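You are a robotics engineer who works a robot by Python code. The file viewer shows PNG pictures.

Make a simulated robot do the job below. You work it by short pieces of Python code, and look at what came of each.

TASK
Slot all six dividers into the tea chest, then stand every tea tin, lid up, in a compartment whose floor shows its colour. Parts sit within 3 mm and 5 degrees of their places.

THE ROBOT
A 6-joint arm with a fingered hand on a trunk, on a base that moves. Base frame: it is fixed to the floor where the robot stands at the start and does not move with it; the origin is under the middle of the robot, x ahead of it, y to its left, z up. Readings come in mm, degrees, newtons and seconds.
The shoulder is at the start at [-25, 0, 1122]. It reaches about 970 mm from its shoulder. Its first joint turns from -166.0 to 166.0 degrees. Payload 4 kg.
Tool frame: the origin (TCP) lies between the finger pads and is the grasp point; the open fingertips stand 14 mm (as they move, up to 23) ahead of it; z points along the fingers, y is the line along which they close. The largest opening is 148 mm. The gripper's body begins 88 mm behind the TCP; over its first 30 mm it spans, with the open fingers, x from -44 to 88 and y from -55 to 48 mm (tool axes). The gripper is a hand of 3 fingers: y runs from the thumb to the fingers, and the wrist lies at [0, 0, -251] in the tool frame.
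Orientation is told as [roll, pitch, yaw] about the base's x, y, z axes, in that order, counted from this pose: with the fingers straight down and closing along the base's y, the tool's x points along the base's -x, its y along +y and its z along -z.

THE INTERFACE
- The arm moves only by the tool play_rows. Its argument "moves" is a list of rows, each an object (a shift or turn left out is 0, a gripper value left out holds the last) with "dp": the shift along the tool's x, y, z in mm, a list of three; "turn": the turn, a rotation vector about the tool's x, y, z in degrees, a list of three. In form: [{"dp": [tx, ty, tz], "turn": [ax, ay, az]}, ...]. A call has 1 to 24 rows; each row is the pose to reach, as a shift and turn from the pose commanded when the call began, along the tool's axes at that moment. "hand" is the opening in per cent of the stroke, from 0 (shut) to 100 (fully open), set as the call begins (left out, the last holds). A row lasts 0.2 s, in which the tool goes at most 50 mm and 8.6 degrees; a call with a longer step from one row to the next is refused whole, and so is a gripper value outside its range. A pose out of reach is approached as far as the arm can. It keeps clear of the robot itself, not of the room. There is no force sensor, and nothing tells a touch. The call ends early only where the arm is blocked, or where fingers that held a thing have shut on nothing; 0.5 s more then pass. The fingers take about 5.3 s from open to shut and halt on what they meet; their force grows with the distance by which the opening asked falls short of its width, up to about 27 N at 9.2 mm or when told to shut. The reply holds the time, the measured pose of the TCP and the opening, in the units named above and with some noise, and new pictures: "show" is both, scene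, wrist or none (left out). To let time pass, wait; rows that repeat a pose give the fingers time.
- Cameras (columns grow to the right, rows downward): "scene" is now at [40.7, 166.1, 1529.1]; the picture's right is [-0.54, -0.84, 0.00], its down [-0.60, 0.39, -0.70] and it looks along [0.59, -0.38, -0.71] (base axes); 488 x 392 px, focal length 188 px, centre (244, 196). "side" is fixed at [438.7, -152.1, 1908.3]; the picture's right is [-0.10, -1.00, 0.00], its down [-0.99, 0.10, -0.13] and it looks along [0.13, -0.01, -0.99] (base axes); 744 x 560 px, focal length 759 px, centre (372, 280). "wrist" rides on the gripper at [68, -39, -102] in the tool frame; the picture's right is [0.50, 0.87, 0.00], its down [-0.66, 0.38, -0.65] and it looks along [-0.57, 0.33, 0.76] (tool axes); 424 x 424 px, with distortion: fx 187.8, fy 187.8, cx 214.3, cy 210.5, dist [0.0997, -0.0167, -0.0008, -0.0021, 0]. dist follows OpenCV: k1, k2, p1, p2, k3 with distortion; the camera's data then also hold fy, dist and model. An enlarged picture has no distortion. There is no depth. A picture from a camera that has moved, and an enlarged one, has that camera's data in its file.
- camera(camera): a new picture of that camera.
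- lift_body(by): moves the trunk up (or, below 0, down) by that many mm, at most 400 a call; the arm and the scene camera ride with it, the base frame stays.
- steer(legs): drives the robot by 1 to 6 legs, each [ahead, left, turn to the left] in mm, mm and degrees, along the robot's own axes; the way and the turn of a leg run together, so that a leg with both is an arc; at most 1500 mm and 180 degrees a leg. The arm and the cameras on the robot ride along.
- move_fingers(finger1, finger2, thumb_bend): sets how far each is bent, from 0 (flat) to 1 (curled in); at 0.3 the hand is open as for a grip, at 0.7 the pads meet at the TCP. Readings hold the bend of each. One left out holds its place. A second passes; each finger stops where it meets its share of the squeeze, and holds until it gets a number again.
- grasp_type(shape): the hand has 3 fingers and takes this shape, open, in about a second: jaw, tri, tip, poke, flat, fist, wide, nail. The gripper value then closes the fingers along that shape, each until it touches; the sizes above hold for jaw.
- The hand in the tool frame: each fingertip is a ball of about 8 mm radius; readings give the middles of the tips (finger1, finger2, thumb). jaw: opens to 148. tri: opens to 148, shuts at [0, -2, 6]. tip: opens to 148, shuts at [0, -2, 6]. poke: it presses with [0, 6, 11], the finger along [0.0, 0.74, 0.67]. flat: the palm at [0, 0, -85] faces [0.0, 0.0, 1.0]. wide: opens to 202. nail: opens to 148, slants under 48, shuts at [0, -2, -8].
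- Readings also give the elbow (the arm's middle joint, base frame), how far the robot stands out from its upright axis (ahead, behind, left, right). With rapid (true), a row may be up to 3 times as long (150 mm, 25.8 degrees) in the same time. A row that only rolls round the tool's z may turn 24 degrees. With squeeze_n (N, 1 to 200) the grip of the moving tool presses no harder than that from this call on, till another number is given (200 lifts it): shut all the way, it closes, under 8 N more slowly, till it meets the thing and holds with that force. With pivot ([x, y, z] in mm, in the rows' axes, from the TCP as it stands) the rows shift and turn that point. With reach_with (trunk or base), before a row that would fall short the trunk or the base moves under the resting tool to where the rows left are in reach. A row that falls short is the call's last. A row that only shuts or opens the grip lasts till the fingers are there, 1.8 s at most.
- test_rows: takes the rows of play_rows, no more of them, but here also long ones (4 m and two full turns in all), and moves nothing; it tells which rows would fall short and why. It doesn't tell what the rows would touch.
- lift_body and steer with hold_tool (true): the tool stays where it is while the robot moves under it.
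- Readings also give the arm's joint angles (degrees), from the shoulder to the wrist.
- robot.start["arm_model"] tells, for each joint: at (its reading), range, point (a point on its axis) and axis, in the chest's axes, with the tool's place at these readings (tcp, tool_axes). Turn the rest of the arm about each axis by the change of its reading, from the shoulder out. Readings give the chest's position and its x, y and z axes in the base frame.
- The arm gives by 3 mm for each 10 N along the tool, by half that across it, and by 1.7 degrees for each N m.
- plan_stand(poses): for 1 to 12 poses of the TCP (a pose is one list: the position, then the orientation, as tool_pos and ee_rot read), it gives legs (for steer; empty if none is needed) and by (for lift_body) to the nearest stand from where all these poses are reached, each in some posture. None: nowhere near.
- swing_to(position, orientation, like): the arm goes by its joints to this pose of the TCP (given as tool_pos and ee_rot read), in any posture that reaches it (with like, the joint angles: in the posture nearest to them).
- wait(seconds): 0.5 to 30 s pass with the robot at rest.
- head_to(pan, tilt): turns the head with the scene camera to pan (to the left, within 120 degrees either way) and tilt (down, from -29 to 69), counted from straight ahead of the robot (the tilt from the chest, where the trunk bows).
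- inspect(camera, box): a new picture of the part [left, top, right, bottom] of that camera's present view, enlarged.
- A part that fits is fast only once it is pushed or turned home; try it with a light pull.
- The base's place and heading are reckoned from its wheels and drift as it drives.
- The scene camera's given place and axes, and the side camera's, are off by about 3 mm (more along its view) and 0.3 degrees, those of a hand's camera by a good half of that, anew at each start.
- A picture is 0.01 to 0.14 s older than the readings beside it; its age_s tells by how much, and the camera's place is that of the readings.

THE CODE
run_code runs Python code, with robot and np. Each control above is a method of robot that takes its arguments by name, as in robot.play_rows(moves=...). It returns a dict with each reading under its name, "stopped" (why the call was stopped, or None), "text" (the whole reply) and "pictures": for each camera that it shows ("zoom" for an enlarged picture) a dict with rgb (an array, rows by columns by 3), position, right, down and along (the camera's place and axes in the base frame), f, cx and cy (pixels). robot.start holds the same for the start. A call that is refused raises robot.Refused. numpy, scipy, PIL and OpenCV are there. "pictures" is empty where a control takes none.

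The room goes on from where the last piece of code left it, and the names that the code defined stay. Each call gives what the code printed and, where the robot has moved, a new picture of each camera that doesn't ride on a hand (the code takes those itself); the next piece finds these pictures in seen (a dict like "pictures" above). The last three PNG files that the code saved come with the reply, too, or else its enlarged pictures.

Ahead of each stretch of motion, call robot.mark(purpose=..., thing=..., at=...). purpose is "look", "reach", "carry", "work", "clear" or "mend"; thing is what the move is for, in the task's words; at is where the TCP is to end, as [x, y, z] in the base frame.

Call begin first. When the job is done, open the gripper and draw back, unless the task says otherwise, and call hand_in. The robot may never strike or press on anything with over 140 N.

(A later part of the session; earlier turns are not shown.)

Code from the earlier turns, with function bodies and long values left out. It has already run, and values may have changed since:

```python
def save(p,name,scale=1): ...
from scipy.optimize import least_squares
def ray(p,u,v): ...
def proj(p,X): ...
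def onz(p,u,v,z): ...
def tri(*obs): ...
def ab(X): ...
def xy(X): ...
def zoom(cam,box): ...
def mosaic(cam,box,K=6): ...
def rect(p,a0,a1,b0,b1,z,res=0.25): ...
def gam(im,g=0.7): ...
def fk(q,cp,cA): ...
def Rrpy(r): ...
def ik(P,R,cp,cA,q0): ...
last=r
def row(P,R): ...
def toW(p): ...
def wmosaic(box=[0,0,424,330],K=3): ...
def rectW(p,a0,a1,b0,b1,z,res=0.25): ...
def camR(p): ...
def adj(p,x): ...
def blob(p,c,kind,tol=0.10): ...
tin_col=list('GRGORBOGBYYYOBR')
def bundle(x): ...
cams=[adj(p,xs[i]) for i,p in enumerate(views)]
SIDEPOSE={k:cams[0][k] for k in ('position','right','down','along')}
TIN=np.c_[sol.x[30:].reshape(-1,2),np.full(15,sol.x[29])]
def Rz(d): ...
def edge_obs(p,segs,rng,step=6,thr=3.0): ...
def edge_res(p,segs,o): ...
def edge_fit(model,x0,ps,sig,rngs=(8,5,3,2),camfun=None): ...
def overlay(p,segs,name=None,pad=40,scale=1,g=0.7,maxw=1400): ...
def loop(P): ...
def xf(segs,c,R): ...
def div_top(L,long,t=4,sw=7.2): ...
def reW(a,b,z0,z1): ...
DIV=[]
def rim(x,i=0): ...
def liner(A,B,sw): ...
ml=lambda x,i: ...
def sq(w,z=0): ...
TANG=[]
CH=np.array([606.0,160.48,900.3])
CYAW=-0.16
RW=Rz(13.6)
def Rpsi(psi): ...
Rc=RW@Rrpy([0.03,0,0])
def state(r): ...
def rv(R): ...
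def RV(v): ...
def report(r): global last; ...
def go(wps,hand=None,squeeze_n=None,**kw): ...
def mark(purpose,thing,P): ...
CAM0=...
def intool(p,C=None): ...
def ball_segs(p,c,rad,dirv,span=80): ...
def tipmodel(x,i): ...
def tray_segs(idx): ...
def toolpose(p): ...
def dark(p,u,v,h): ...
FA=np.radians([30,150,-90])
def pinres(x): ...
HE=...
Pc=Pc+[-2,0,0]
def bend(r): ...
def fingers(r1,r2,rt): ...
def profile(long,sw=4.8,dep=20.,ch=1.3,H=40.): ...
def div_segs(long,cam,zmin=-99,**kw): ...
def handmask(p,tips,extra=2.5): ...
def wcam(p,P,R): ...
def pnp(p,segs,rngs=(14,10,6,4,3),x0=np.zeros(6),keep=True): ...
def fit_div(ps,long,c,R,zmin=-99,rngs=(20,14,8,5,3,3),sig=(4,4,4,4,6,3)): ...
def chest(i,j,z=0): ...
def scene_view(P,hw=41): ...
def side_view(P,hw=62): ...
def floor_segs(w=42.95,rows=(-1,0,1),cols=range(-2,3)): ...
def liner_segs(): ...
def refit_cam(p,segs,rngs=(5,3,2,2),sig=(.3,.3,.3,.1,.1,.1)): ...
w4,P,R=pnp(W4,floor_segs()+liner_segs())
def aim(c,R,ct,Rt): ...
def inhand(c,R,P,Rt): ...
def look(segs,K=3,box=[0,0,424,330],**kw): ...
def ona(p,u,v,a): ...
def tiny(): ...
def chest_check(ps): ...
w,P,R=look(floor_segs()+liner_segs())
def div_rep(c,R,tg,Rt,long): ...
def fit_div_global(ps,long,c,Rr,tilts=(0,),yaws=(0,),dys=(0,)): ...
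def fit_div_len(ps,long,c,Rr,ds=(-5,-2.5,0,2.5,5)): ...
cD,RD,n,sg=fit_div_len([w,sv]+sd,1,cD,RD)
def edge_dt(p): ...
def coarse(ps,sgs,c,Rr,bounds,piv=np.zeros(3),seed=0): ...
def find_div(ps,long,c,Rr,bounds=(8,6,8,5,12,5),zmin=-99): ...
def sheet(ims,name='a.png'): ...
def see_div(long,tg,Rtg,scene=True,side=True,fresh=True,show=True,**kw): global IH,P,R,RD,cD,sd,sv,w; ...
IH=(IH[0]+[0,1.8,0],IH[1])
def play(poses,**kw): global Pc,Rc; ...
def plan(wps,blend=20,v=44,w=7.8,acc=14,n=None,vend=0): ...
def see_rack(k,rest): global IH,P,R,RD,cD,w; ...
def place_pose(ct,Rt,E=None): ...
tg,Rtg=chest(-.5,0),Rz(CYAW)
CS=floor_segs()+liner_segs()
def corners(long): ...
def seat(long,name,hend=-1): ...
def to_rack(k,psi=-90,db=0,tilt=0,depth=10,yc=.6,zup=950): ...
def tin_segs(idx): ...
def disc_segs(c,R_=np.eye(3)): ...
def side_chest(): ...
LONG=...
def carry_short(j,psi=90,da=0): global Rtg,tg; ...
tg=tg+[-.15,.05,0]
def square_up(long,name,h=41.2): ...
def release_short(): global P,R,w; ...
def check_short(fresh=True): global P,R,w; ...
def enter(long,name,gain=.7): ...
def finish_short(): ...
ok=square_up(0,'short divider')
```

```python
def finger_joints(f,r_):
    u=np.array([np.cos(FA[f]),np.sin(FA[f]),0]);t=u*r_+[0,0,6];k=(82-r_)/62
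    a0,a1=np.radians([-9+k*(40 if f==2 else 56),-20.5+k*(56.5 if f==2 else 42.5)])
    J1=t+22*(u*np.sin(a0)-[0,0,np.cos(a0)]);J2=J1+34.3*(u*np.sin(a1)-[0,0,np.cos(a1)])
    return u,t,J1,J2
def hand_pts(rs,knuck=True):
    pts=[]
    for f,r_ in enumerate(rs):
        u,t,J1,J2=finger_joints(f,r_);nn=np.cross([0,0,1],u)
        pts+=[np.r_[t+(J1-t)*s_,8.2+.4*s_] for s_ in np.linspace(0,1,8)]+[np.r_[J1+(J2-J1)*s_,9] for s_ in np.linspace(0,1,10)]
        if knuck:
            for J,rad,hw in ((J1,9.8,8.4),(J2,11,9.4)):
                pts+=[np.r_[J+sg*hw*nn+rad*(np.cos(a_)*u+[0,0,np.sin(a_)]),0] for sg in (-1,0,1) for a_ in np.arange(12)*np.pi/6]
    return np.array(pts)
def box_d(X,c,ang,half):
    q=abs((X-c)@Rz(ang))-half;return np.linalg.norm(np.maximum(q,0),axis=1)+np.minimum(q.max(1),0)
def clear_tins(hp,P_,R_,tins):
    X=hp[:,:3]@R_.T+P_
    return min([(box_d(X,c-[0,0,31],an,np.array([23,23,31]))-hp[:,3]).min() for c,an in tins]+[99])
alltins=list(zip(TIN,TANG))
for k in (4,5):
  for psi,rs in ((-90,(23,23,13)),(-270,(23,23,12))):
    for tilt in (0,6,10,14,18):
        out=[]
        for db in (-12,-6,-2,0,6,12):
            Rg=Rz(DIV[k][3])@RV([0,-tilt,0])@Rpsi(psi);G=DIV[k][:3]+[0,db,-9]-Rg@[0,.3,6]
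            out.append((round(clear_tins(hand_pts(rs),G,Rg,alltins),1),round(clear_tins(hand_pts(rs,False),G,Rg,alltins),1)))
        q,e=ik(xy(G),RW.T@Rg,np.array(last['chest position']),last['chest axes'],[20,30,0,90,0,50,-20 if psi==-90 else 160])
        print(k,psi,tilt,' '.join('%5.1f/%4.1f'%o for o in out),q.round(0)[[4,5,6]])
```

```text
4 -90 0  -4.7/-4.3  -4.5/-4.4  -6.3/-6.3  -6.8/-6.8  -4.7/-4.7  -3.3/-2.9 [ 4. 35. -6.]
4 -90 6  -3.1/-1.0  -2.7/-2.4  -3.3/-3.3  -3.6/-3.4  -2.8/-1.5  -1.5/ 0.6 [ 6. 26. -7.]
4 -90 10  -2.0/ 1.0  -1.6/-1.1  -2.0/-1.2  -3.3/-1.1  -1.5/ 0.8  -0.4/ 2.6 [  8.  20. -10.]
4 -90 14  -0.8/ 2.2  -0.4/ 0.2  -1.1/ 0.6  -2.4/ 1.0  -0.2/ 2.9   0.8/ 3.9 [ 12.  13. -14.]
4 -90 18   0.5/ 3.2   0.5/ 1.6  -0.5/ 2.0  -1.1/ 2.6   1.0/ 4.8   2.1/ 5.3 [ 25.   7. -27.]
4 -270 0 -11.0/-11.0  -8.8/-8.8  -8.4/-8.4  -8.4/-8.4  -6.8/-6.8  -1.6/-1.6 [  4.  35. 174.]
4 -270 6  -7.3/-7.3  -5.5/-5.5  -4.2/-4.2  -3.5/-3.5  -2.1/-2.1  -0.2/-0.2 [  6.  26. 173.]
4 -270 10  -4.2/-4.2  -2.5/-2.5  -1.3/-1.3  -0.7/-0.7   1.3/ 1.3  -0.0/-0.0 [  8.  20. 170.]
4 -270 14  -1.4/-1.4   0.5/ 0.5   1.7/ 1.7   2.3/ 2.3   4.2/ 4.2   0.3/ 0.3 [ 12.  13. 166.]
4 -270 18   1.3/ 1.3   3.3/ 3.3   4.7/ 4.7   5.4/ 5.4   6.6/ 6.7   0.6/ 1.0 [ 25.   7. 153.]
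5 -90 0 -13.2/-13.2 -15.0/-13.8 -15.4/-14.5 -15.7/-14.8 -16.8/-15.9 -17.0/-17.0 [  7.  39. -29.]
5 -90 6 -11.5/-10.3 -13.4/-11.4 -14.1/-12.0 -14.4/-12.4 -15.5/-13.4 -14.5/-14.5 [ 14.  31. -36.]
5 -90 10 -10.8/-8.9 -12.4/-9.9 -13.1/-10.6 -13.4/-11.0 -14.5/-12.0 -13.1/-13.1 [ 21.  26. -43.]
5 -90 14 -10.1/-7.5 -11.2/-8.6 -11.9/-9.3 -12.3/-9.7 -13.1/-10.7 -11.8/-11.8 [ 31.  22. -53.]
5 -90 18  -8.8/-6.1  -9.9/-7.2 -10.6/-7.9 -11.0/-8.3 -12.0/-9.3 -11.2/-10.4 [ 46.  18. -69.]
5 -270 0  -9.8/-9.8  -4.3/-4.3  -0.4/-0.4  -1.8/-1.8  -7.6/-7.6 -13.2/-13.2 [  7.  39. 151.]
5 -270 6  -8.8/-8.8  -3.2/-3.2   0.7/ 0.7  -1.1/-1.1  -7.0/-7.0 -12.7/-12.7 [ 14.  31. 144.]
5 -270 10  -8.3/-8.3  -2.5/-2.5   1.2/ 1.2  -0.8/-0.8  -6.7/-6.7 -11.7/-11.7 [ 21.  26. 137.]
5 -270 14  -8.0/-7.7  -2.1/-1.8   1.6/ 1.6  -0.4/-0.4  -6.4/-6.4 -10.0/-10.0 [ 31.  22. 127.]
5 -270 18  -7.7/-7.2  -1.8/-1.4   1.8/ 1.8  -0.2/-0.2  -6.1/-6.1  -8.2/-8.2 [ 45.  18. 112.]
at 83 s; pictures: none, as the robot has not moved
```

```python
ET=np.array([.1,-.7,0.])
to_rack(4,psi=-90,db=13,tilt=12,depth=10,yc=.3,zup=955)
fingers(16,16,6)
see_rack(4,tray_segs([5])+tin_segs(range(15)))
```

```text
20
t 88.0 cmd [ 602.49 -127.17  894.06] meas-cmd [ 2.57  0.49 -0.26] [ 0.13  0.2  -0.16] fk-cmd [2.15 1.37 0.54] | open 19.0 [0.61, 0.61, 0.67] [[21.9, 11.9, 6.5], [-21.7, 11.7, 6.1], [0.2, -13.5, 5.7]] chest [74.7, -136.6, 1126.1] 
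t 89.1 cmd [ 602.49 -127.17  894.06] meas-cmd [ 2.66  0.1  -0.06] [ 0.13  0.2  -0.16] fk-cmd [1.74 0.71 0.49] | open 6.4 [0.65, 0.66, 0.71] [[13.7, 8.9, 6.5], [-13.5, 8.4, 6.3], [-0.4, -7.5, 5.0]] chest [74.7, -136.6, 1126.1] 
pnp [(188, 170)] true-cmd [ 0.11 -0.91 -0.01] [-0.02  0.25 -0.18]
[(125, 124)] shift [-0.02 -0.21  0.52] [ 0.14 -0.89  0.08] in hand [-12.98   2.51  -4.32]
at 89 s; pictures: scene, side, a.png
```

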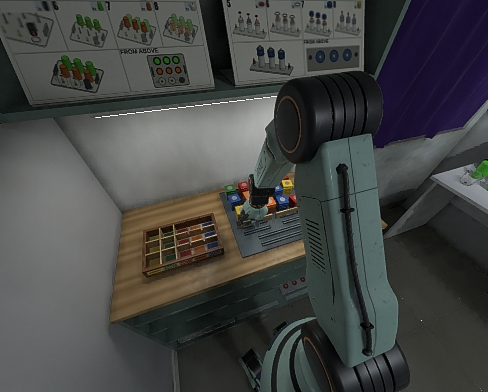

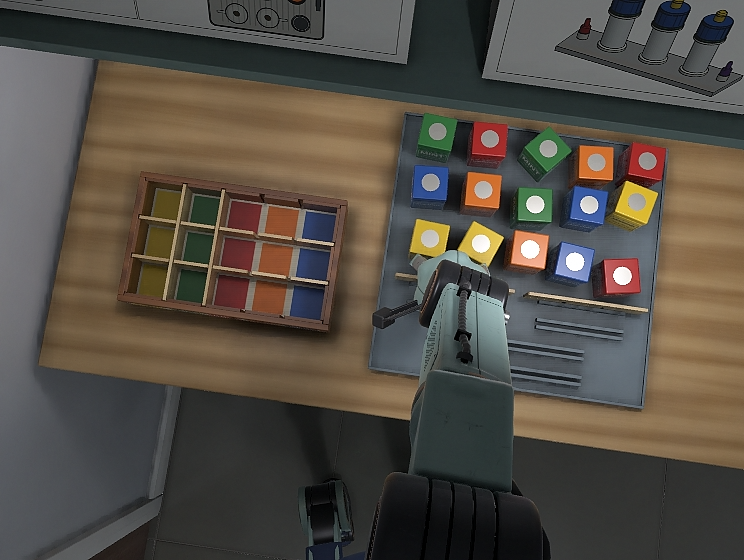

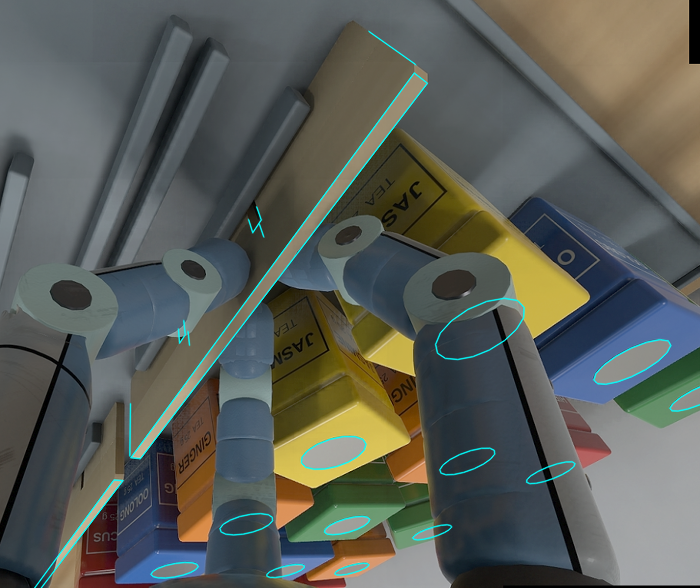

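```python
def carry_short(j,psi=90,da=0,h=44,bounds=(4,3,4,3,6,3)):
    global tg,Rtg
    tg,Rtg=chest(0,j)+[.05,.08,0],Rz(CYAW+psi)
    Pt,Rt=place_pose(tg,Rtg)
    mark('carry','short divider',Pt)
    A1=np.r_[Pc[0]+da,Pc[1],976]
    ps=plan([(Pc+[da,0,14],Rc),(A1,Rc),(np.r_[Pt[:2],A1[2]],Rt),(Pt+[0,0,h],Rt)],blend=[2,(20,50),(50,18)],v=[12,30,46,14]);print(len(ps))
    play(ps)
    see_div(0,tg,Rtg,side=False,bounds=bounds)
R2=RV([0,-4,0])@RD;c2=cD+RD@[0,0,-10]+R2@[0,0,10];IH=inhand(c2,R2,P,R)
carry_short(-.5,psi=-90,da=-.5,h=47,bounds=(4,3,5,4,10,3))
```

```text
20
t 93.4 cmd [618.16 136.59 943.37] meas-cmd [ 2.71 -1.2  -0.67] [-0.11 -0.11  0.19] fk-cmd [ 2.45 -0.06 -0.15] | open 6.3 [0.66, 0.66, 0.71] [[14.4, 8.5, 4.2], [-14.3, 8.0, 5.1], [-0.4, -7.5, 5.0]] chest [74.8, -136.6, 1126.1] 
pnp [(818, 693)] true-cmd [-0.02 -1.99 -0.37] [-0.12  0.05 -0.01]
cam [-1.46 -0.24 -0.09  0.02 -0.07 -0.03] [(691, 520)]
div [(180, 178), (82, 68)] in hand [-13.05   0.41  -4.46]
top-target [-0.9   0.69 47.15] rot [-5.69  0.27 -1.39]
 bottom corner 1 [ 5.26 -1.15  7.09]
 bottom corner -1 [ 1.3  -1.1   7.61]
at 93 s; pictures: scene, side, a.png
```

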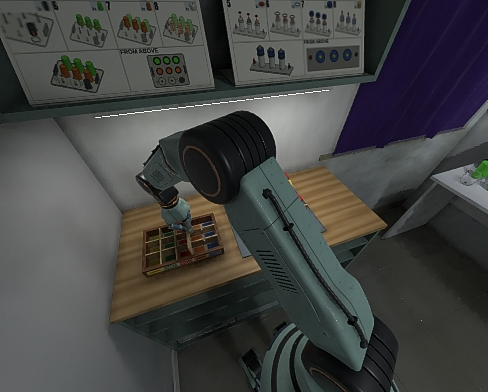

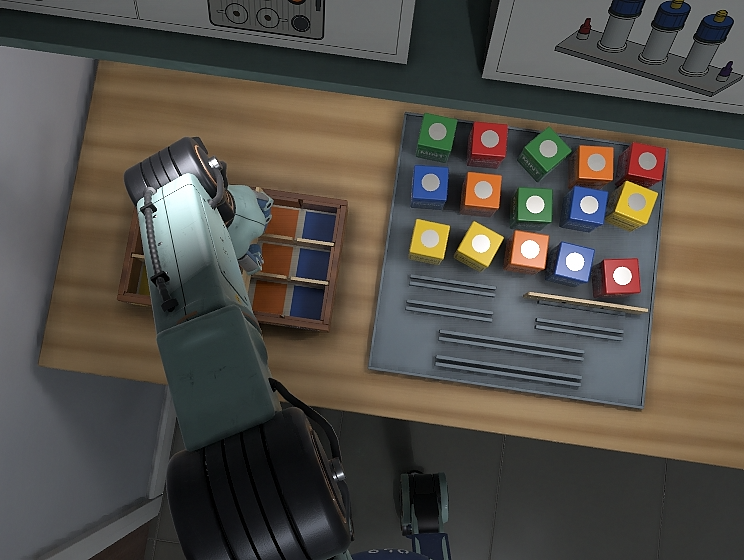

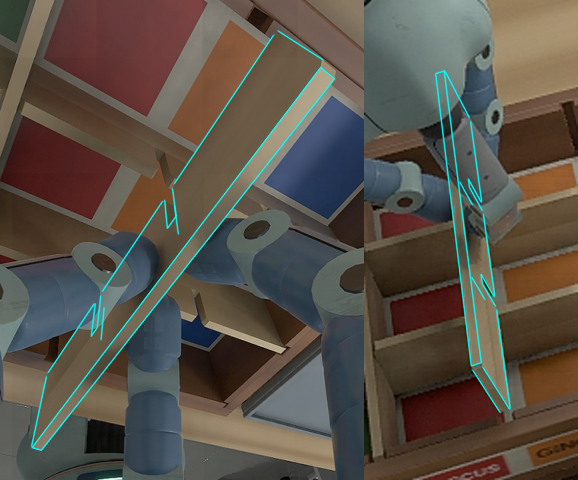

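```python
def finish_short(extra=0):
    seat(0,'short divider',14+extra-IH[0][2])
    c=corners(0)
    if abs(c[0][2]-c[1][2])<6: release_short()
ok=square_up(0,'short divider',h=41.5)
if ok and enter(0,'short divider'): finish_short(2)
```

```text
t 94.3 cmd [619.02 136.62 938.  ] meas-cmd [ 3.38 -0.34 -1.1 ] [ 0.01 -0.09 -0.07] fk-cmd [ 2.51  0.66 -0.74] | open 6.3 [0.66, 0.66, 0.71] [[14.4, 8.5, 4.2], [-14.3, 8.0, 5.1], [-0.4, -7.5, 5.0]] chest [74.7, -136.5, 1126.1] 
pnp [(881, 677)] true-cmd [ 0.57 -1.56 -1.03] [ 0.16 -0.03 -0.18]
div [(185, 183)] in hand [-13.04   0.33  -4.56]
top-target [ 0.54  0.49 41.11] rot [ 0.07 -0.04 -0.2 ]
 bottom corner 1 [-0.25  0.57  1.16]
 bottom corner -1 [-0.82  0.57  1.05]
t 95.7 cmd [618.64 136.3  930.38] meas-cmd [ 2.49  1.41 -0.98] [ 0.08 -0.13 -0.27] fk-cmd [ 2.49  0.8  -0.35] | open 6.0 [0.66, 0.66, 0.71] [[14.4, 8.5, 4.2], [-14.3, 8.0, 5.1], [-0.4, -7.5, 5.0]] chest [74.7, -136.6, 1126.1] 
pnp [(863, 629)] true-cmd [ 0.18 -1.28 -0.49] [ 0.16 -0.06 -0.36]
div [(185, 185)] in hand [-13.05   0.3   -4.56]
top-target [-0.25  0.48 34.03] rot [-0.23 -0.12 -0.08]
 bottom corner 1 [-0.21 -0.17 -5.8 ]
 bottom corner -1 [-0.43 -0.17 -6.14]
t 96.9 cmd [618.74 136.1  916.91] meas-cmd [ 2.58  1.25 -0.81] [ 0.08 -0.13 -0.27] fk-cmd [ 2.33  1.52 -0.7 ] | open 6.0 [0.66, 0.66, 0.71] [[14.4, 8.5, 4.2], [-14.3, 8.0, 5.1], [-0.4, -7.5, 5.0]] chest [74.8, -136.6, 1126.1] 
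pnp [(738, 605)] true-cmd [ 0.21 -1.15 -0.75] [ 0.18 -0.06 -0.36]
cam [-1.67 -0.13 -0.2   0.01 -0.09 -0.04] [(664, 501)]
div [(176, 168), (86, 66)] in hand [-13.03   0.3   -4.54]
top-target [-0.09  0.41 20.28] rot [-0.34  0.02 -0.1 ]
 bottom corner 1 [ -0.03  -0.1  -19.74]
 bottom corner -1 [ -0.32  -0.1  -19.7 ]
t 98.0 cmd [618.74 136.1  916.91] meas-cmd [ 2.56  1.35 -0.61] [ 0.08 -0.13 -0.27] fk-cmd [ 2.24  1.5  -0.64] | open 18.8 [0.61, 0.61, 0.66] [[20.5, 12.1, 5.5], [-22.2, 11.9, 4.6], [0.2, -14.1, 6.1]] chest [74.7, -136.6, 1126.1] 
pnp [(956, 598)] true-cmd [ 0.19 -1.15 -0.56] [ 0.25 -0.16 -0.35]
cam [-3.2   0.13 -1.55 -0.   -0.23 -0.04] [(884, 695)]
short top (array([-0.21, -0.05,  0.26, -0.01, -0.16,  0.09]), [(51, 51), (50, 44), (16, 9)])
chest moved [0.06 0.14 0.01] [(798, 642)]
at 98 s; pictures: scene, side, z.png, a.png
```

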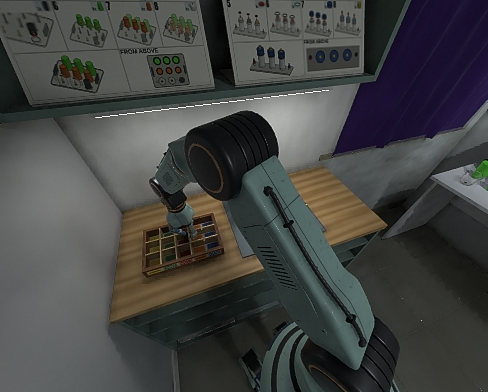

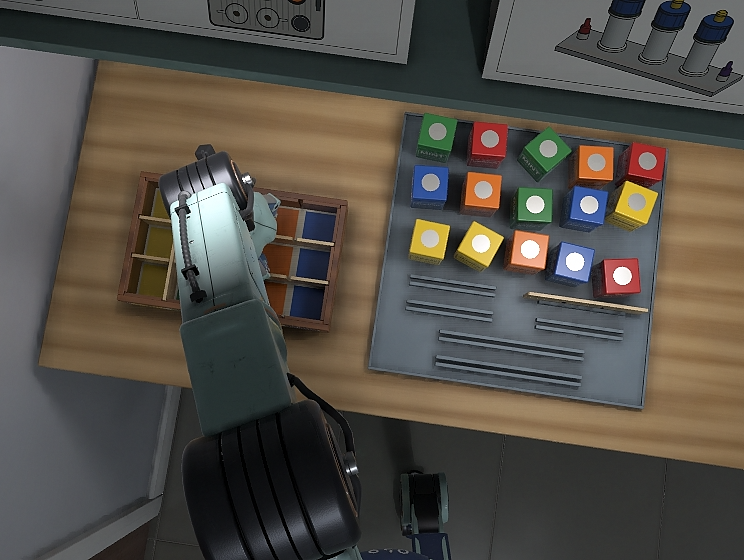

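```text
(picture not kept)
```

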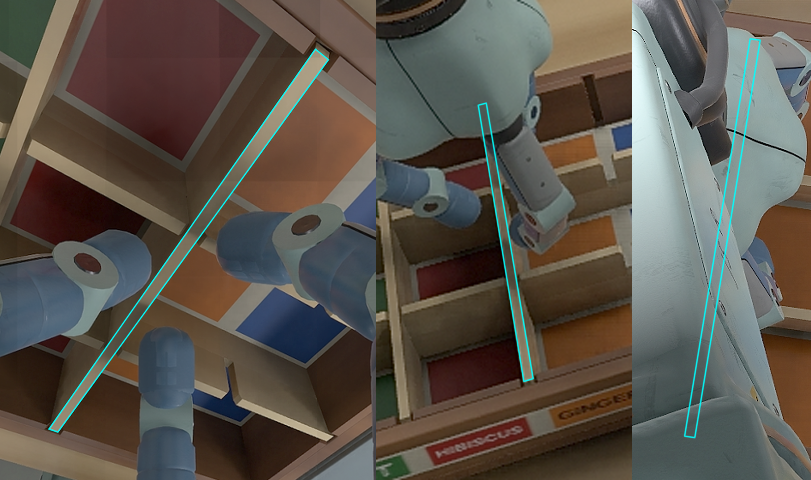

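```python
PREF=np.array([620,-50,920.])
def he_fit():
    def f(x):
        C_=adj(CAM0,x[:6]);res=[]
        for i,(Pq,Rq,c) in enumerate(HE):
            R_=camR(c)@camR(C_).T;P_=c['position']-R_@C_['position']
            e=P_-Pq-x[6:9]-np.cross(np.radians(x[9:12]),Pq-PREF)-x[12]*1e-3*(Pq-PREF)
            res+=list(e/.5)+list((rv(R_@Rq.T)-x[13:16])/.12)
        return np.r_[res,(x[:6]-[-2.3,1.15,.45,.05,.2,-.2])/[.4,.3,.5,.15,.2,.1],x[9:13]/[.3,.3,.3,3],x[13:16]/.3]
    s=least_squares(f,np.r_[-2.3,1.15,.45,.05,.2,-.2,np.zeros(10)],loss='soft_l1');print(s.x,np.std(s.fun[:-13].reshape(-1,6),0));return s.x
XH=he_fit();CAM=adj(CAM0,XH[:6]);ER=XH[13:16].copy()
def EW(Pq): return XH[6:9]+np.cross(np.radians(XH[9:12]),Pq-PREF)+XH[12]*1e-3*(Pq-PREF)
print(EW(DIV[5][:3]),EW(CH))
Rg=Rz(DIV[5][3])@RV([0,-10,0])@Rpsi(-270);Gt=DIV[5][:3]+[0,-2.3,-10]-Rg@[0,.3,6]
print([round(clear_tins(hand_pts((23,23,14)),Gt+[0,e,0],Rg,alltins),1) for e in (-1.5,-1,-.5,0,.5,1,1.5)])
G=Gt-EW(Gt);Rg=RV(-ER)@Rg
mark('reach','last short divider',G)
go([(np.r_[Pc[:2],958],Rc),(np.r_[G[:2],958],Rg),(G+[0,0,27],Rg)],blend=[(24,60),(60,20)],v=[30,46,18])
w,P,R=look(tray_segs([5])+tin_segs(range(15)));sheet([overlay(w,tray_segs([5])+tin_segs([12,13,14]),maxw=700)])
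```

```text
[-2.24  1.42  0.51  0.12  0.1  -0.19 -0.05 -0.94 -0.34  0.01  0.13 -0.09 -1.27  0.01  0.01 -0.18] [0.81 0.89 1.28 1.1  1.21 1.07]
[-0.49 -0.56 -0.33] [ 0.23 -1.18 -0.24]
[np.float64(-0.6), np.float64(-0.1), np.float64(0.4), np.float64(0.9), np.float64(0.9), np.float64(0.4), np.float64(-0.1)]
t 101.9 cmd [ 603.39 -322.37  921.6 ] meas-cmd [ 1.32  0.64 -1.4 ] [0.11 0.11 0.18] fk-cmd [ 1.1   1.43 -0.37] | open 18.4 [0.61, 0.61, 0.67] [[20.5, 12.1, 5.5], [-20.9, 12.0, 5.3], [0.2, -14.1, 6.1]] chest [74.8, -136.6, 1126.1] 
pnp [(225, 197)] true-cmd [-1.16 -0.23 -0.47] [ 0.05  0.16 -0.06]
at 102 s; pictures: scene, side, a.png
```

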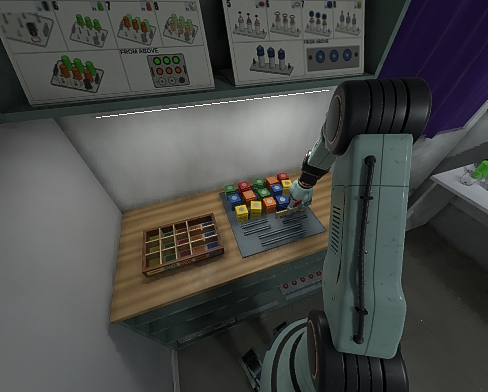

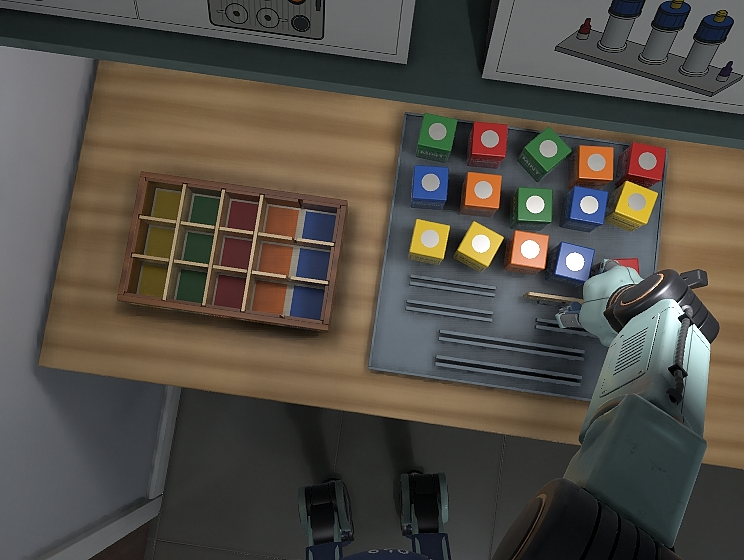

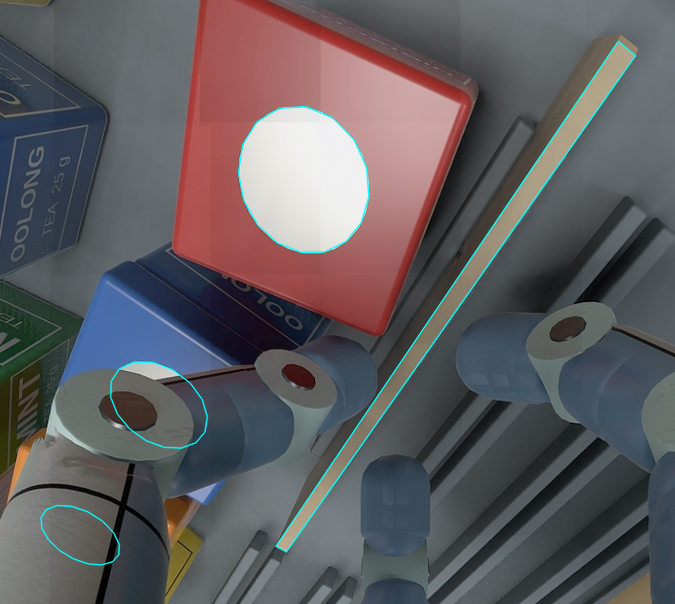

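```python
G=Gt+[0,.25,0]-(P-Pc)*.7-.3*EW(Gt)
print(min(clear_tins(hand_pts((23,23,14)),Gt+[0,.25,e],Rg,alltins) for e in range(0,28,3)))
mark('reach','last short divider',G)
go([(G,Rg)],v=10)
fingers(16,16,6)
see_rack(5,tin_segs(range(15)))
assert abs(IH[0][1])<4 and last['opening']>3
R2=RV([0,-9-rv(RD)[1],0])@RD;c2=cD+RD@[0,0,-10]+R2@[0,0,10];IH=inhand(c2,R2,P,R)
EC=EW(chest(0,-1.5))
carry_short(-1.5,psi=90,da=-.5,h=46,bounds=(4,3,5,4,10,3))
```

```text
1.0142423872911728
t 103.0 cmd [ 603.86 -322.35  894.7 ] meas-cmd [ 1.94  0.37 -2.  ] [0.11 0.11 0.18] fk-cmd [ 1.98  0.76 -0.72] | open 18.4 [0.61, 0.61, 0.67] [[20.5, 12.1, 5.5], [-20.9, 12.0, 5.3], [0.2, -14.1, 6.1]] chest [74.8, -136.6, 1126.1] 
t 104.3 cmd [ 603.86 -322.35  894.7 ] meas-cmd [ 1.75  0.32 -1.8 ] [0.01 0.11 0.18] fk-cmd [1.98 0.94 0.17] | open 6.0 [0.66, 0.65, 0.7] [[12.6, 8.7, 5.8], [-14.3, 9.1, 5.6], [0.6, -7.0, 6.0]] chest [74.7, -136.6, 1126.1] 
pnp [(98, 92)] true-cmd [-0.03 -0.49 -1.59] [ 0.04 -0.35 -0.02]
[(129, 125)] shift [ 0.08  0.33 -1.13] [-0.1  -1.54  0.02] in hand [-2.54 -0.63 -4.03]
20
t 108.5 cmd [608.25  83.02 942.43] meas-cmd [3.22 1.94 0.07] [ 0.05 -0.02 -0.06] fk-cmd [2.96 2.3  0.55] | open 5.8 [0.66, 0.65, 0.7] [[14.7, 8.1, 5.3], [-14.3, 9.1, 5.6], [0.4, -6.3, 5.6]] chest [74.8, -136.6, 1126.1] 
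pnp [(703, 618)] true-cmd [0.49 0.44 0.41] [ 0.03 -0.11 -0.16]
cam [-1.64  0.06  0.06 -0.01 -0.08 -0.04] [(669, 484)]
div [(180, 178), (93, 55)] in hand [-2.56  0.07 -3.91]
top-target [ 0.35  2.12 46.44] rot [-4.35 -0.58 -0.01]
 bottom corner 1 [-0.92 -0.76  5.72]
 bottom corner -1 [-0.89 -0.76  7.4 ]
at 109 s; pictures: scene, side, a.png
```

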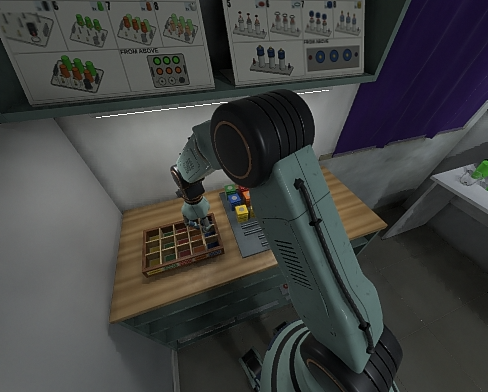

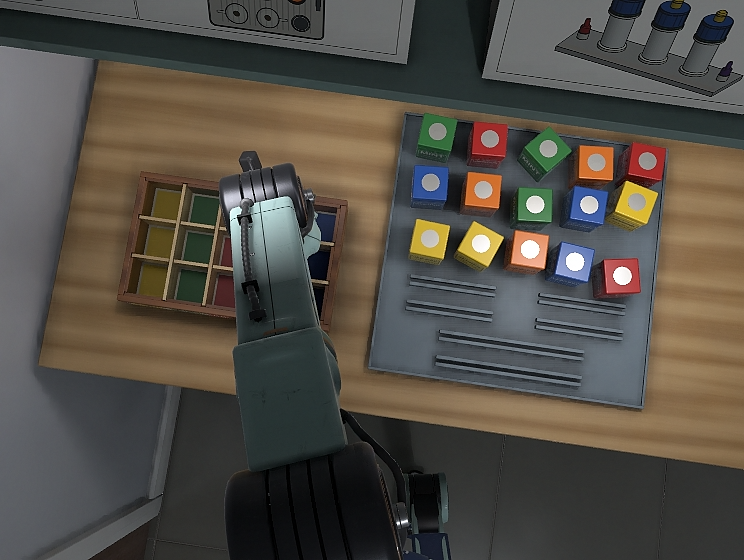

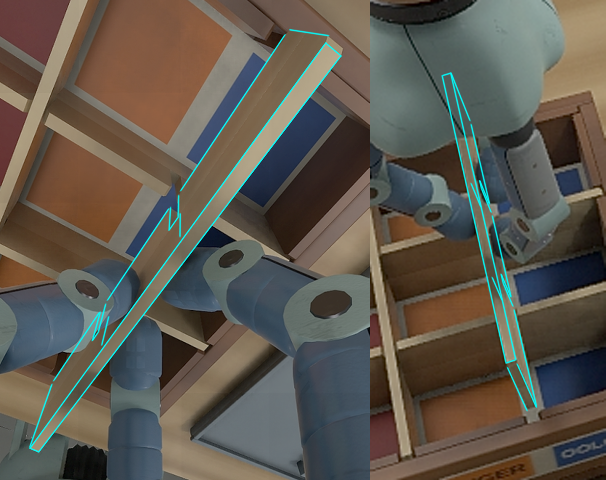

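```python
ok=square_up(0,'last short divider',h=41.6)
if ok and enter(0,'last short divider'): finish_short(1.5)
```

```text
t 109.4 cmd [607.85  81.23 937.55] meas-cmd [ 2.76  2.19 -0.95] [ 0.1  -0.19 -0.2 ] fk-cmd [3.14 1.84 0.17] | open 5.8 [0.66, 0.65, 0.7] [[14.7, 8.1, 5.3], [-14.3, 9.1, 5.6], [0.4, -6.3, 5.6]] chest [74.8, -136.7, 1126.1] 
pnp [(755, 622)] true-cmd [ 0.73 -0.37 -0.08] [ 0.02 -0.21 -0.21]
div [(183, 183)] in hand [-2.56  0.06 -4.  ]
top-target [ 0.22 -0.78 41.18] rot [ 0.11 -0.07 -0.04]
 bottom corner 1 [-0.65 -0.27  1.08]
 bottom corner -1 [-0.76 -0.27  1.27]
t 110.7 cmd [607.69  81.77 929.88] meas-cmd [ 3.62  1.72 -0.48] [ 0.21 -0.26 -0.24] fk-cmd [2.92 1.18 0.25] | open 5.8 [0.66, 0.65, 0.7] [[14.7, 8.1, 5.3], [-14.3, 9.1, 5.6], [0.4, -6.3, 5.6]] chest [74.8, -136.6, 1126.1] 
pnp [(757, 647)] true-cmd [ 0.39 -0.47 -0.03] [ 0.11 -0.34 -0.28]
div [(184, 183)] in hand [-2.58  0.03 -4.06]
top-target [-0.3  -0.31 33.6 ] rot [ 0.05 -0.18 -0.06]
 bottom corner 1 [-0.19  0.17 -6.65]
 bottom corner -1 [-0.37  0.17 -6.14]
t 111.9 cmd [607.81  81.92 915.83] meas-cmd [ 2.71 -0.27 -0.23] [ 0.21 -0.26 -0.24] fk-cmd [ 2.52  0.97 -0.36] | open 5.8 [0.66, 0.65, 0.7] [[14.7, 8.1, 5.3], [-14.3, 9.1, 5.6], [0.4, -6.3, 5.6]] chest [74.8, -136.6, 1126.1] 
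pnp [(677, 569)] true-cmd [ 0.27 -1.02 -0.62] [ 0.16 -0.32 -0.28]
cam [-1.35  0.02  0.12  0.02 -0.05 -0.07] [(657, 477)]
div [(181, 177), (91, 75)] in hand [-2.55  0.25 -3.89]
top-target [-0.28 -0.92 18.77] rot [ 0.91 -0.15 -0.01]
 bottom corner 1 [ -0.27   0.17 -21.43]
 bottom corner -1 [ -0.31   0.17 -21.02]
t 113.1 cmd [607.81  81.92 915.83] meas-cmd [3.3  1.11 0.67] [ 0.21 -0.36 -0.24] fk-cmd [1.91 0.68 0.2 ] | open 18.5 [0.61, 0.61, 0.67] [[21.6, 11.9, 5.8], [-22.3, 13.7, 5.4], [-0.1, -13.7, 5.0]] chest [74.6, -136.7, 1126.1] 
pnp [(938, 681)] true-cmd [ 0.44 -1.32  0.17] [ 0.17 -0.22 -0.33]
cam [-2.35  0.15 -0.37 -0.01 -0.13 -0.06] [(883, 670)]
short top (array([ 0.19, -0.34, -0.93, -0.01,  0.06,  0.11]), [(53, 51), (48, 38), (17, 6)])
chest moved [0.05 0.12 0.01] [(818, 581)]
at 113 s; pictures: scene, side, z.png, a.png
```

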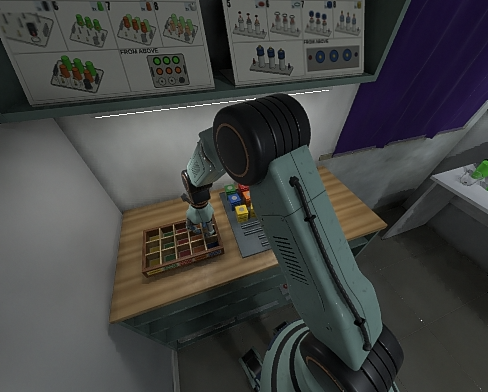

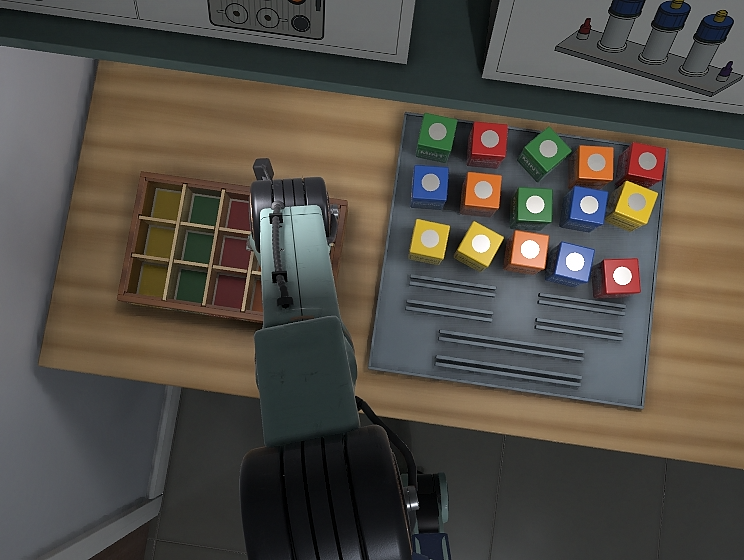

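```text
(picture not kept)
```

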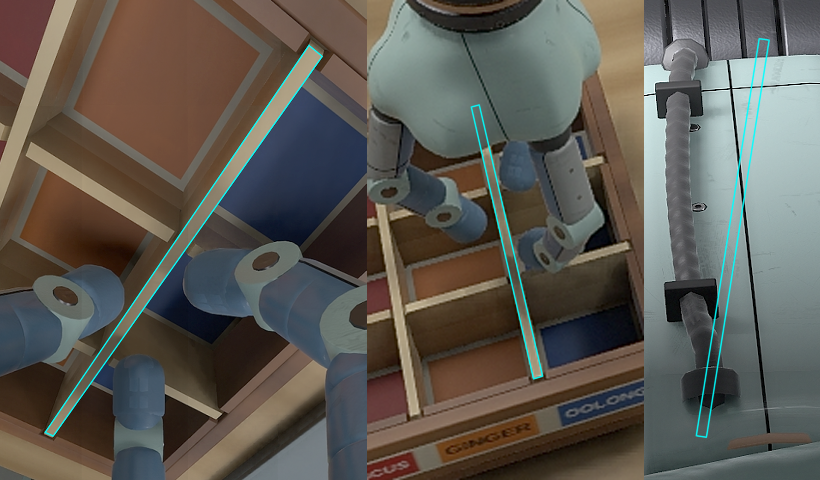

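```python
print('back wall',onz(cams[2],0,353,853),onz(cams[2],520,241,853),onz(cams[2],1000,139,853))
def side_tray():
    p=toW(mosaic('side',[398,105,680,305],K=4));p.update(SIDEPOSE);return p
stv=side_tray()
print([ (blob(stv,TIN[i],'disc')-TIN[i])[:2].round(1).tolist() for i in range(15)])
OPEN=(23,23,56);YC=-21.8;DEP=7;ZT=922.3
HP=hand_pts(OPEN);HC=hand_pts((16,16,51));HB=np.r_[HP,HC]
SH=ab(np.array(last['chest position'])+np.array(last['chest axes']).T@[30,0,0])-[2,0,0]
def tin_grasp(c,psi,dep=DEP): R_=Rpsi(psi);return c+[0,0,-dep]-R_@[0,YC,6],R_
def j7(P_,psi): return -92.8-(psi-13.6)+np.degrees(np.arctan2(P_[1]-SH[1],P_[0]-SH[0]))-13.6
PK={}
for i in range(15):
    for k in (90,0,-90,-180,-270):
        psi=k+TANG[i];P_,R_=tin_grasp(TIN[i],psi);reach=np.linalg.norm(P_+[0,0,251]-SH)
        if abs(j7(P_,psi))>158 or reach>715: continue
        PK[i,k]=(psi,reach,np.array([99 if j==i else clear_tins(HB,P_,R_,[(TIN[j],TANG[j])]) for j in range(15)]))
CELLS=[(i,j) for i in (-1,0,1) for j in range(-2,3)];COLJ=dict(Y=2,G=1,R=0,O=-1,B=-2)
PL={}
for ci,c in enumerate(CELLS):
    for k in (90,0,-90,-180):
        P_,R_=tin_grasp(chest(*c,22),k)
        if abs(j7(P_,k))>158: continue
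        PL[ci,k]=np.array([99 if c2==c else clear_tins(HB,P_,R_,[(chest(*c2,22),0)]) for c2 in CELLS])
print(PL[7,-90].reshape(3,5).round(1))
for i in range(15): print(i,tin_col[i],{k:{j:round(float(v),1) for j,v in enumerate(PK[i,k][2]) if v<3} for k in (90,0,-90,-180,-270) if (i,k) in PK})
tiny()
```

```text
back wall [885.58 381.17 853.  ] [876.55 -36.36 853.  ] [ 864.5  -505.76  853.  ]
[[-0.0, 0.0], [-0.0, -0.0], [0.0, 0.0], [0.0, 0.0], [0.0, 0.0], [-0.0, -0.0], [-0.0, -0.0], [0.0, 0.0], [0.0, -0.0], [0.0, -0.0], [0.0, -0.0], [0.0, -0.0], [-0.0, 0.0], [0.0, 0.0], [0.0, 0.0]]
[[ 74.4  21.5 -12.5  21.8  74.6]
 [ 41.1   5.7  99.    5.4  40.9]
 [ 38.1  -5.2 -11.4  -5.4  37.8]]
0 G {0: {}, -90: {}, -180: {1: -0.5}}
1 R {0: {0: 0.2}, -90: {}, -180: {}}
2 G {90: {1: 0.1, 7: -0.9}, 0: {1: 0.1}, -90: {3: -8.6}, -180: {3: -8.6, 7: -1.3}}
3 O {0: {2: -6.0, 4: 0.5, 8: 2.5}, -90: {8: -7.0}, -180: {2: 0.0, 4: -0.1, 9: -6.3}, -270: {8: -10.2, 9: -2.0}}
4 R {0: {3: -3.9}}
5 B {0: {}, -90: {0: -0.6}, -180: {6: 1.0}}
6 O {0: {5: 2.2}, -90: {1: 2.3, 11: 1.9}, -180: {7: -0.1}}
7 G {0: {6: -1.5}, -90: {12: -5.1}, -180: {}}
8 B {0: {7: -1.5, 9: -8.5}, -90: {3: -7.1, 9: 1.0}, -180: {9: -4.8}}
9 Y {0: {3: -3.0, 8: -9.3}, -90: {4: -11.0}, -180: {8: -3.9}}
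10 Y {0: {11: -2.8}, -90: {5: 0.3}, -180: {11: 0.5}}
11 Y {0: {6: -0.2, 10: -6.7, 12: 0.6}, -90: {6: -3.8, 7: 2.6, 12: -4.6}, -180: {10: 2.2, 12: -8.6}}
12 O {0: {11: -1.9, 13: -5.4}, -90: {7: -6.8}, -180: {11: -4.0, 13: -8.6}}
13 B {0: {12: -5.6, 14: -4.1}, -90: {7: 2.6}, -180: {12: -5.8, 14: -2.1}}
14 R {0: {13: -8.6}, -90: {13: -3.0}, -180: {13: -0.8}, -270: {}}
at 113 s; pictures: z.png
```

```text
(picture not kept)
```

```python
def wl(x,i): return [(np.array([x[0]+.0028*b0,b0,x[1]]),np.array([x[0]+.0028*(b0+50),b0+50,x[1]])) for b0 in range(0,350,50)]+[(np.array([x[2]+.0028*b0,b0,x[1]]),np.array([x[2]+.0028*(b0+50),b0+50,x[1]])) for b0 in range(-450,50,50)]
print(edge_fit(lambda x,i:wl(np.r_[x,415],i)[:7],[880,853],[cams[2],cams[1],w4,cams[3]],[20,5],rngs=(12,8,5,3)))
im=rectW(cams[2],780,940,-600,420,853,.75);sheet([im],'a.png')
# hand outline as seen at the start, with rings of radius 50 and 60 about the tool axis
P1,R1=toolpose(cams[3]);rings=[s for z_,rad in ((-110,50),(-110,60),(-200,40),(-251,50)) for s in xf(loop([(rad*np.cos(t),rad*np.sin(t),z_) for t in np.arange(24)*np.pi/12]),np.zeros(3),np.eye(3))]
sv=scene_view(Pc+[0,0,150],60);sdv=side_view(Pc+[0,0,200],93)
sheet([overlay(sv,xf(rings,P,R),scale=2,maxw=600),overlay(sdv,xf(rings,P,R),maxw=600)],'b.png')
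```

```text
(array([884.55, 849.88]), [(71, 71), (58, 58), (32, 32), (37, 32)])
at 113 s; pictures: a.png, b.png
```

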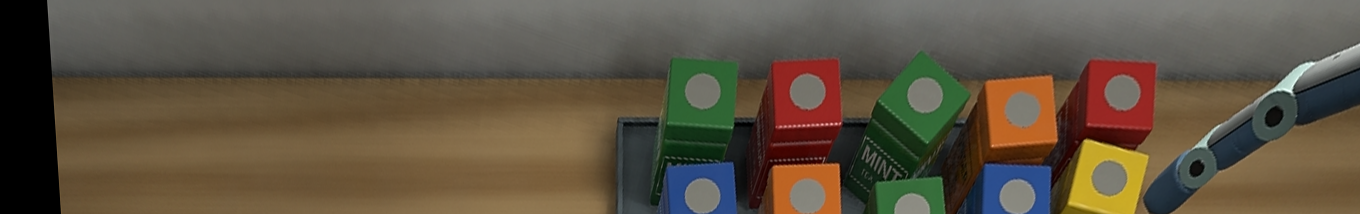

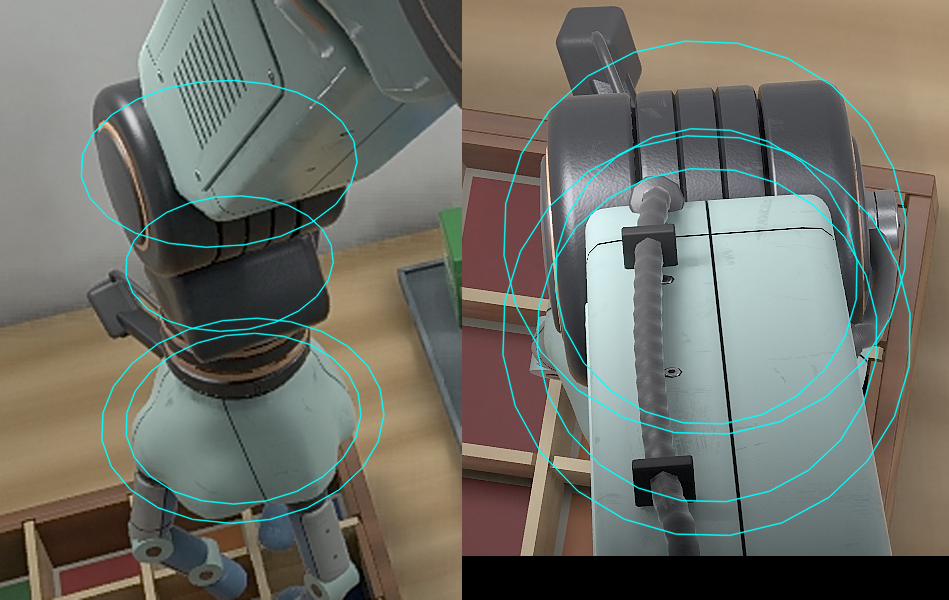

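```python
def wall_ok(i,k):
    P_,R_=tin_grasp(TIN[i],PK[i,k][0]);return max(P_[0]+52,(P_+R_@[72,-42,0])[0]+24)
def pen(c): return 0 if c>=5 else (5-c)**2*2
beam={(0,0,-180):(0.,[])}
from functools import lru_cache
@lru_cache(None)
def picks(tm):
    rem=[i for i in range(15) if not tm>>i&1]
    return [(i,k,PK[i,k][0],c,pen(c)+(15 if wall_ok(i,k)>866 else 0)+max(0,PK[i,k][1]-700)*.5) for (i,k) in PK if i in rem and wall_ok(i,k)<876 for c in [min(PK[i,k][2][rem])] if c>.3]
@lru_cache(None)
def places(cm,j):
    fl=[c for c in range(15) if cm>>c&1];out=[]
    for (ci,k) in PL:
        if CELLS[ci][1]!=j or ci in fl: continue
        c=min(PL[ci,k][fl+[ci]])
        if c>3: out.append((ci,k,c))
        elif CELLS[ci] in ((0,1),(0,-1)): out.append((ci,k,c))
    return out
@lru_cache(None)
def completable(cm):
    if cm==2**15-1: return True
    return any(completable(cm|1<<ci) for j in range(-2,3) for ci in {p[0] for p in places(cm,j)})
def rc(d_): d_=abs(d_);return d_*.03+max(0,d_-100)*.3
for step in range(15):
    nb={}
    for (tm,cm,pk),(cost,seq) in beam.items():
        for i,k,psi,c,pc in picks(tm):
            for ci,k2,c2 in places(cm,COLJ[tin_col[i]]):
                if not completable(cm|1<<ci) or abs(psi-pk)>170 or abs(k2-psi)>170: continue
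                key=(tm|1<<i,cm|1<<ci,k2);cc=cost+pc+rc(psi-pk)+rc(k2-psi)+(2 if k2==90 else 0)+(8 if step==0 and TIN[i][0]>780 else 0)
                if key not in nb or cc<nb[key][0]: nb[key]=(cc,seq+[(i,k,round(float(c),1),CELLS[ci],k2,round(float(c2),1))])
    beam=dict(sorted(nb.items(),key=lambda kv:kv[1][0])[:12000])
cost,SEQ=min(beam.values());print(cost)
for s_ in SEQ: print(tin_col[s_[0]],s_,round(PK[s_[0],s_[1]][1]),round(wall_ok(*s_[:2])))
tiny()
```

```text
118.16560885465854
B (13, -90, 2.6, (-1, -2), -90, 99.0) 574 725
R (1, -90, 4.2, (-1, 0), 0, 38.5) 695 875
B (5, 0, 4.2, (0, -2), 0, 5.4) 600 781
G (2, 0, 9.3, (-1, 1), -90, 5.7) 693 865
R (14, -180, 23.3, (0, 0), -180, 5.7) 581 732
Y (10, -90, 4.2, (-1, 2), -90, 5.7) 547 728
O (3, 0, 0.5, (-1, -1), 90, 5.4) 680 839
R (4, 0, 5.6, (1, 0), 0, 5.4) 714 853
Y (9, -90, 22.6, (1, 2), -180, 30.4) 686 816
B (8, -180, 5.2, (1, -2), -180, 5.7) 637 826
G (7, -180, 3.8, (1, 1), -90, 5.4) 610 814
O (12, -90, 8.6, (1, -1), -90, 5.4) 565 733
O (6, 0, 8.9, (0, -1), 0, -12.5) 600 781
Y (11, 0, 66.4, (0, 2), 0, 5.4) 537 717
G (0, 0, 99.0, (0, 1), 0, -12.5) 674 855
at 113 s; pictures: z.png
```

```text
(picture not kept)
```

```python
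XH=he_fit();CAM=adj(CAM0,XH[:6]);ER=XH[13:16].copy()
NAME=dict(Y='yellow tea tin',G='green tea tin',R='red tea tin',O='orange tea tin',B='blue tea tin')
def cmd(P_,R_): return P_-EW(P_),RV(-ER)@R_
i,k=SEQ[0][:2];G,Rg=cmd(*tin_grasp(TIN[i],PK[i,k][0]))
mark('reach',NAME[tin_col[i]],G)
go([(np.r_[Pc[:2],962],Rc),(np.r_[G[:2],962],Rg),(G+[0,0,22],Rg)],blend=[(24,60),(60,16)],v=[30,46,18])
fingers(None,None,56)
w,P,R=look(tin_segs(range(15)));save(dict(rgb=gam(w['rgb'])),'a.png',.9)
```

```text
[-2.29  1.37  0.54  0.15  0.12 -0.22  0.   -0.88 -0.29  0.03  0.14 -0.09 -1.33  0.02 -0.04 -0.21] [0.82 0.97 1.27 1.13 1.28 1.05]
t 116.8 cmd [ 672.95 -292.81  941.81] meas-cmd [ 2.05  0.33 -0.81] [ 0.2  -0.26 -0.3 ] fk-cmd [ 1.51  0.69 -0.11] | open 19.0 [0.61, 0.61, 0.67] [[21.7, 12.3, 6.4], [-22.0, 12.7, 5.2], [-0.1, -13.7, 5.0]] chest [74.8, -136.6, 1126.1] 
t 117.9 cmd [ 672.95 -292.81  941.81] meas-cmd [ 1.93  0.4  -0.61] [ 0.19 -0.36 -0.3 ] fk-cmd [ 1.1   0.72 -0.57] | open 56.1 [0.61, 0.61, 0.45] [[21.7, 12.3, 6.4], [-22.0, 12.7, 5.2], [0.0, -55.7, 5.3]] chest [74.7, -136.6, 1126.1] 
pnp [(307, 268)] true-cmd [-0.65 -0.95 -0.91] [ 0.16 -0.25 -0.39]
at 118 s; pictures: scene, side, a.png
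```

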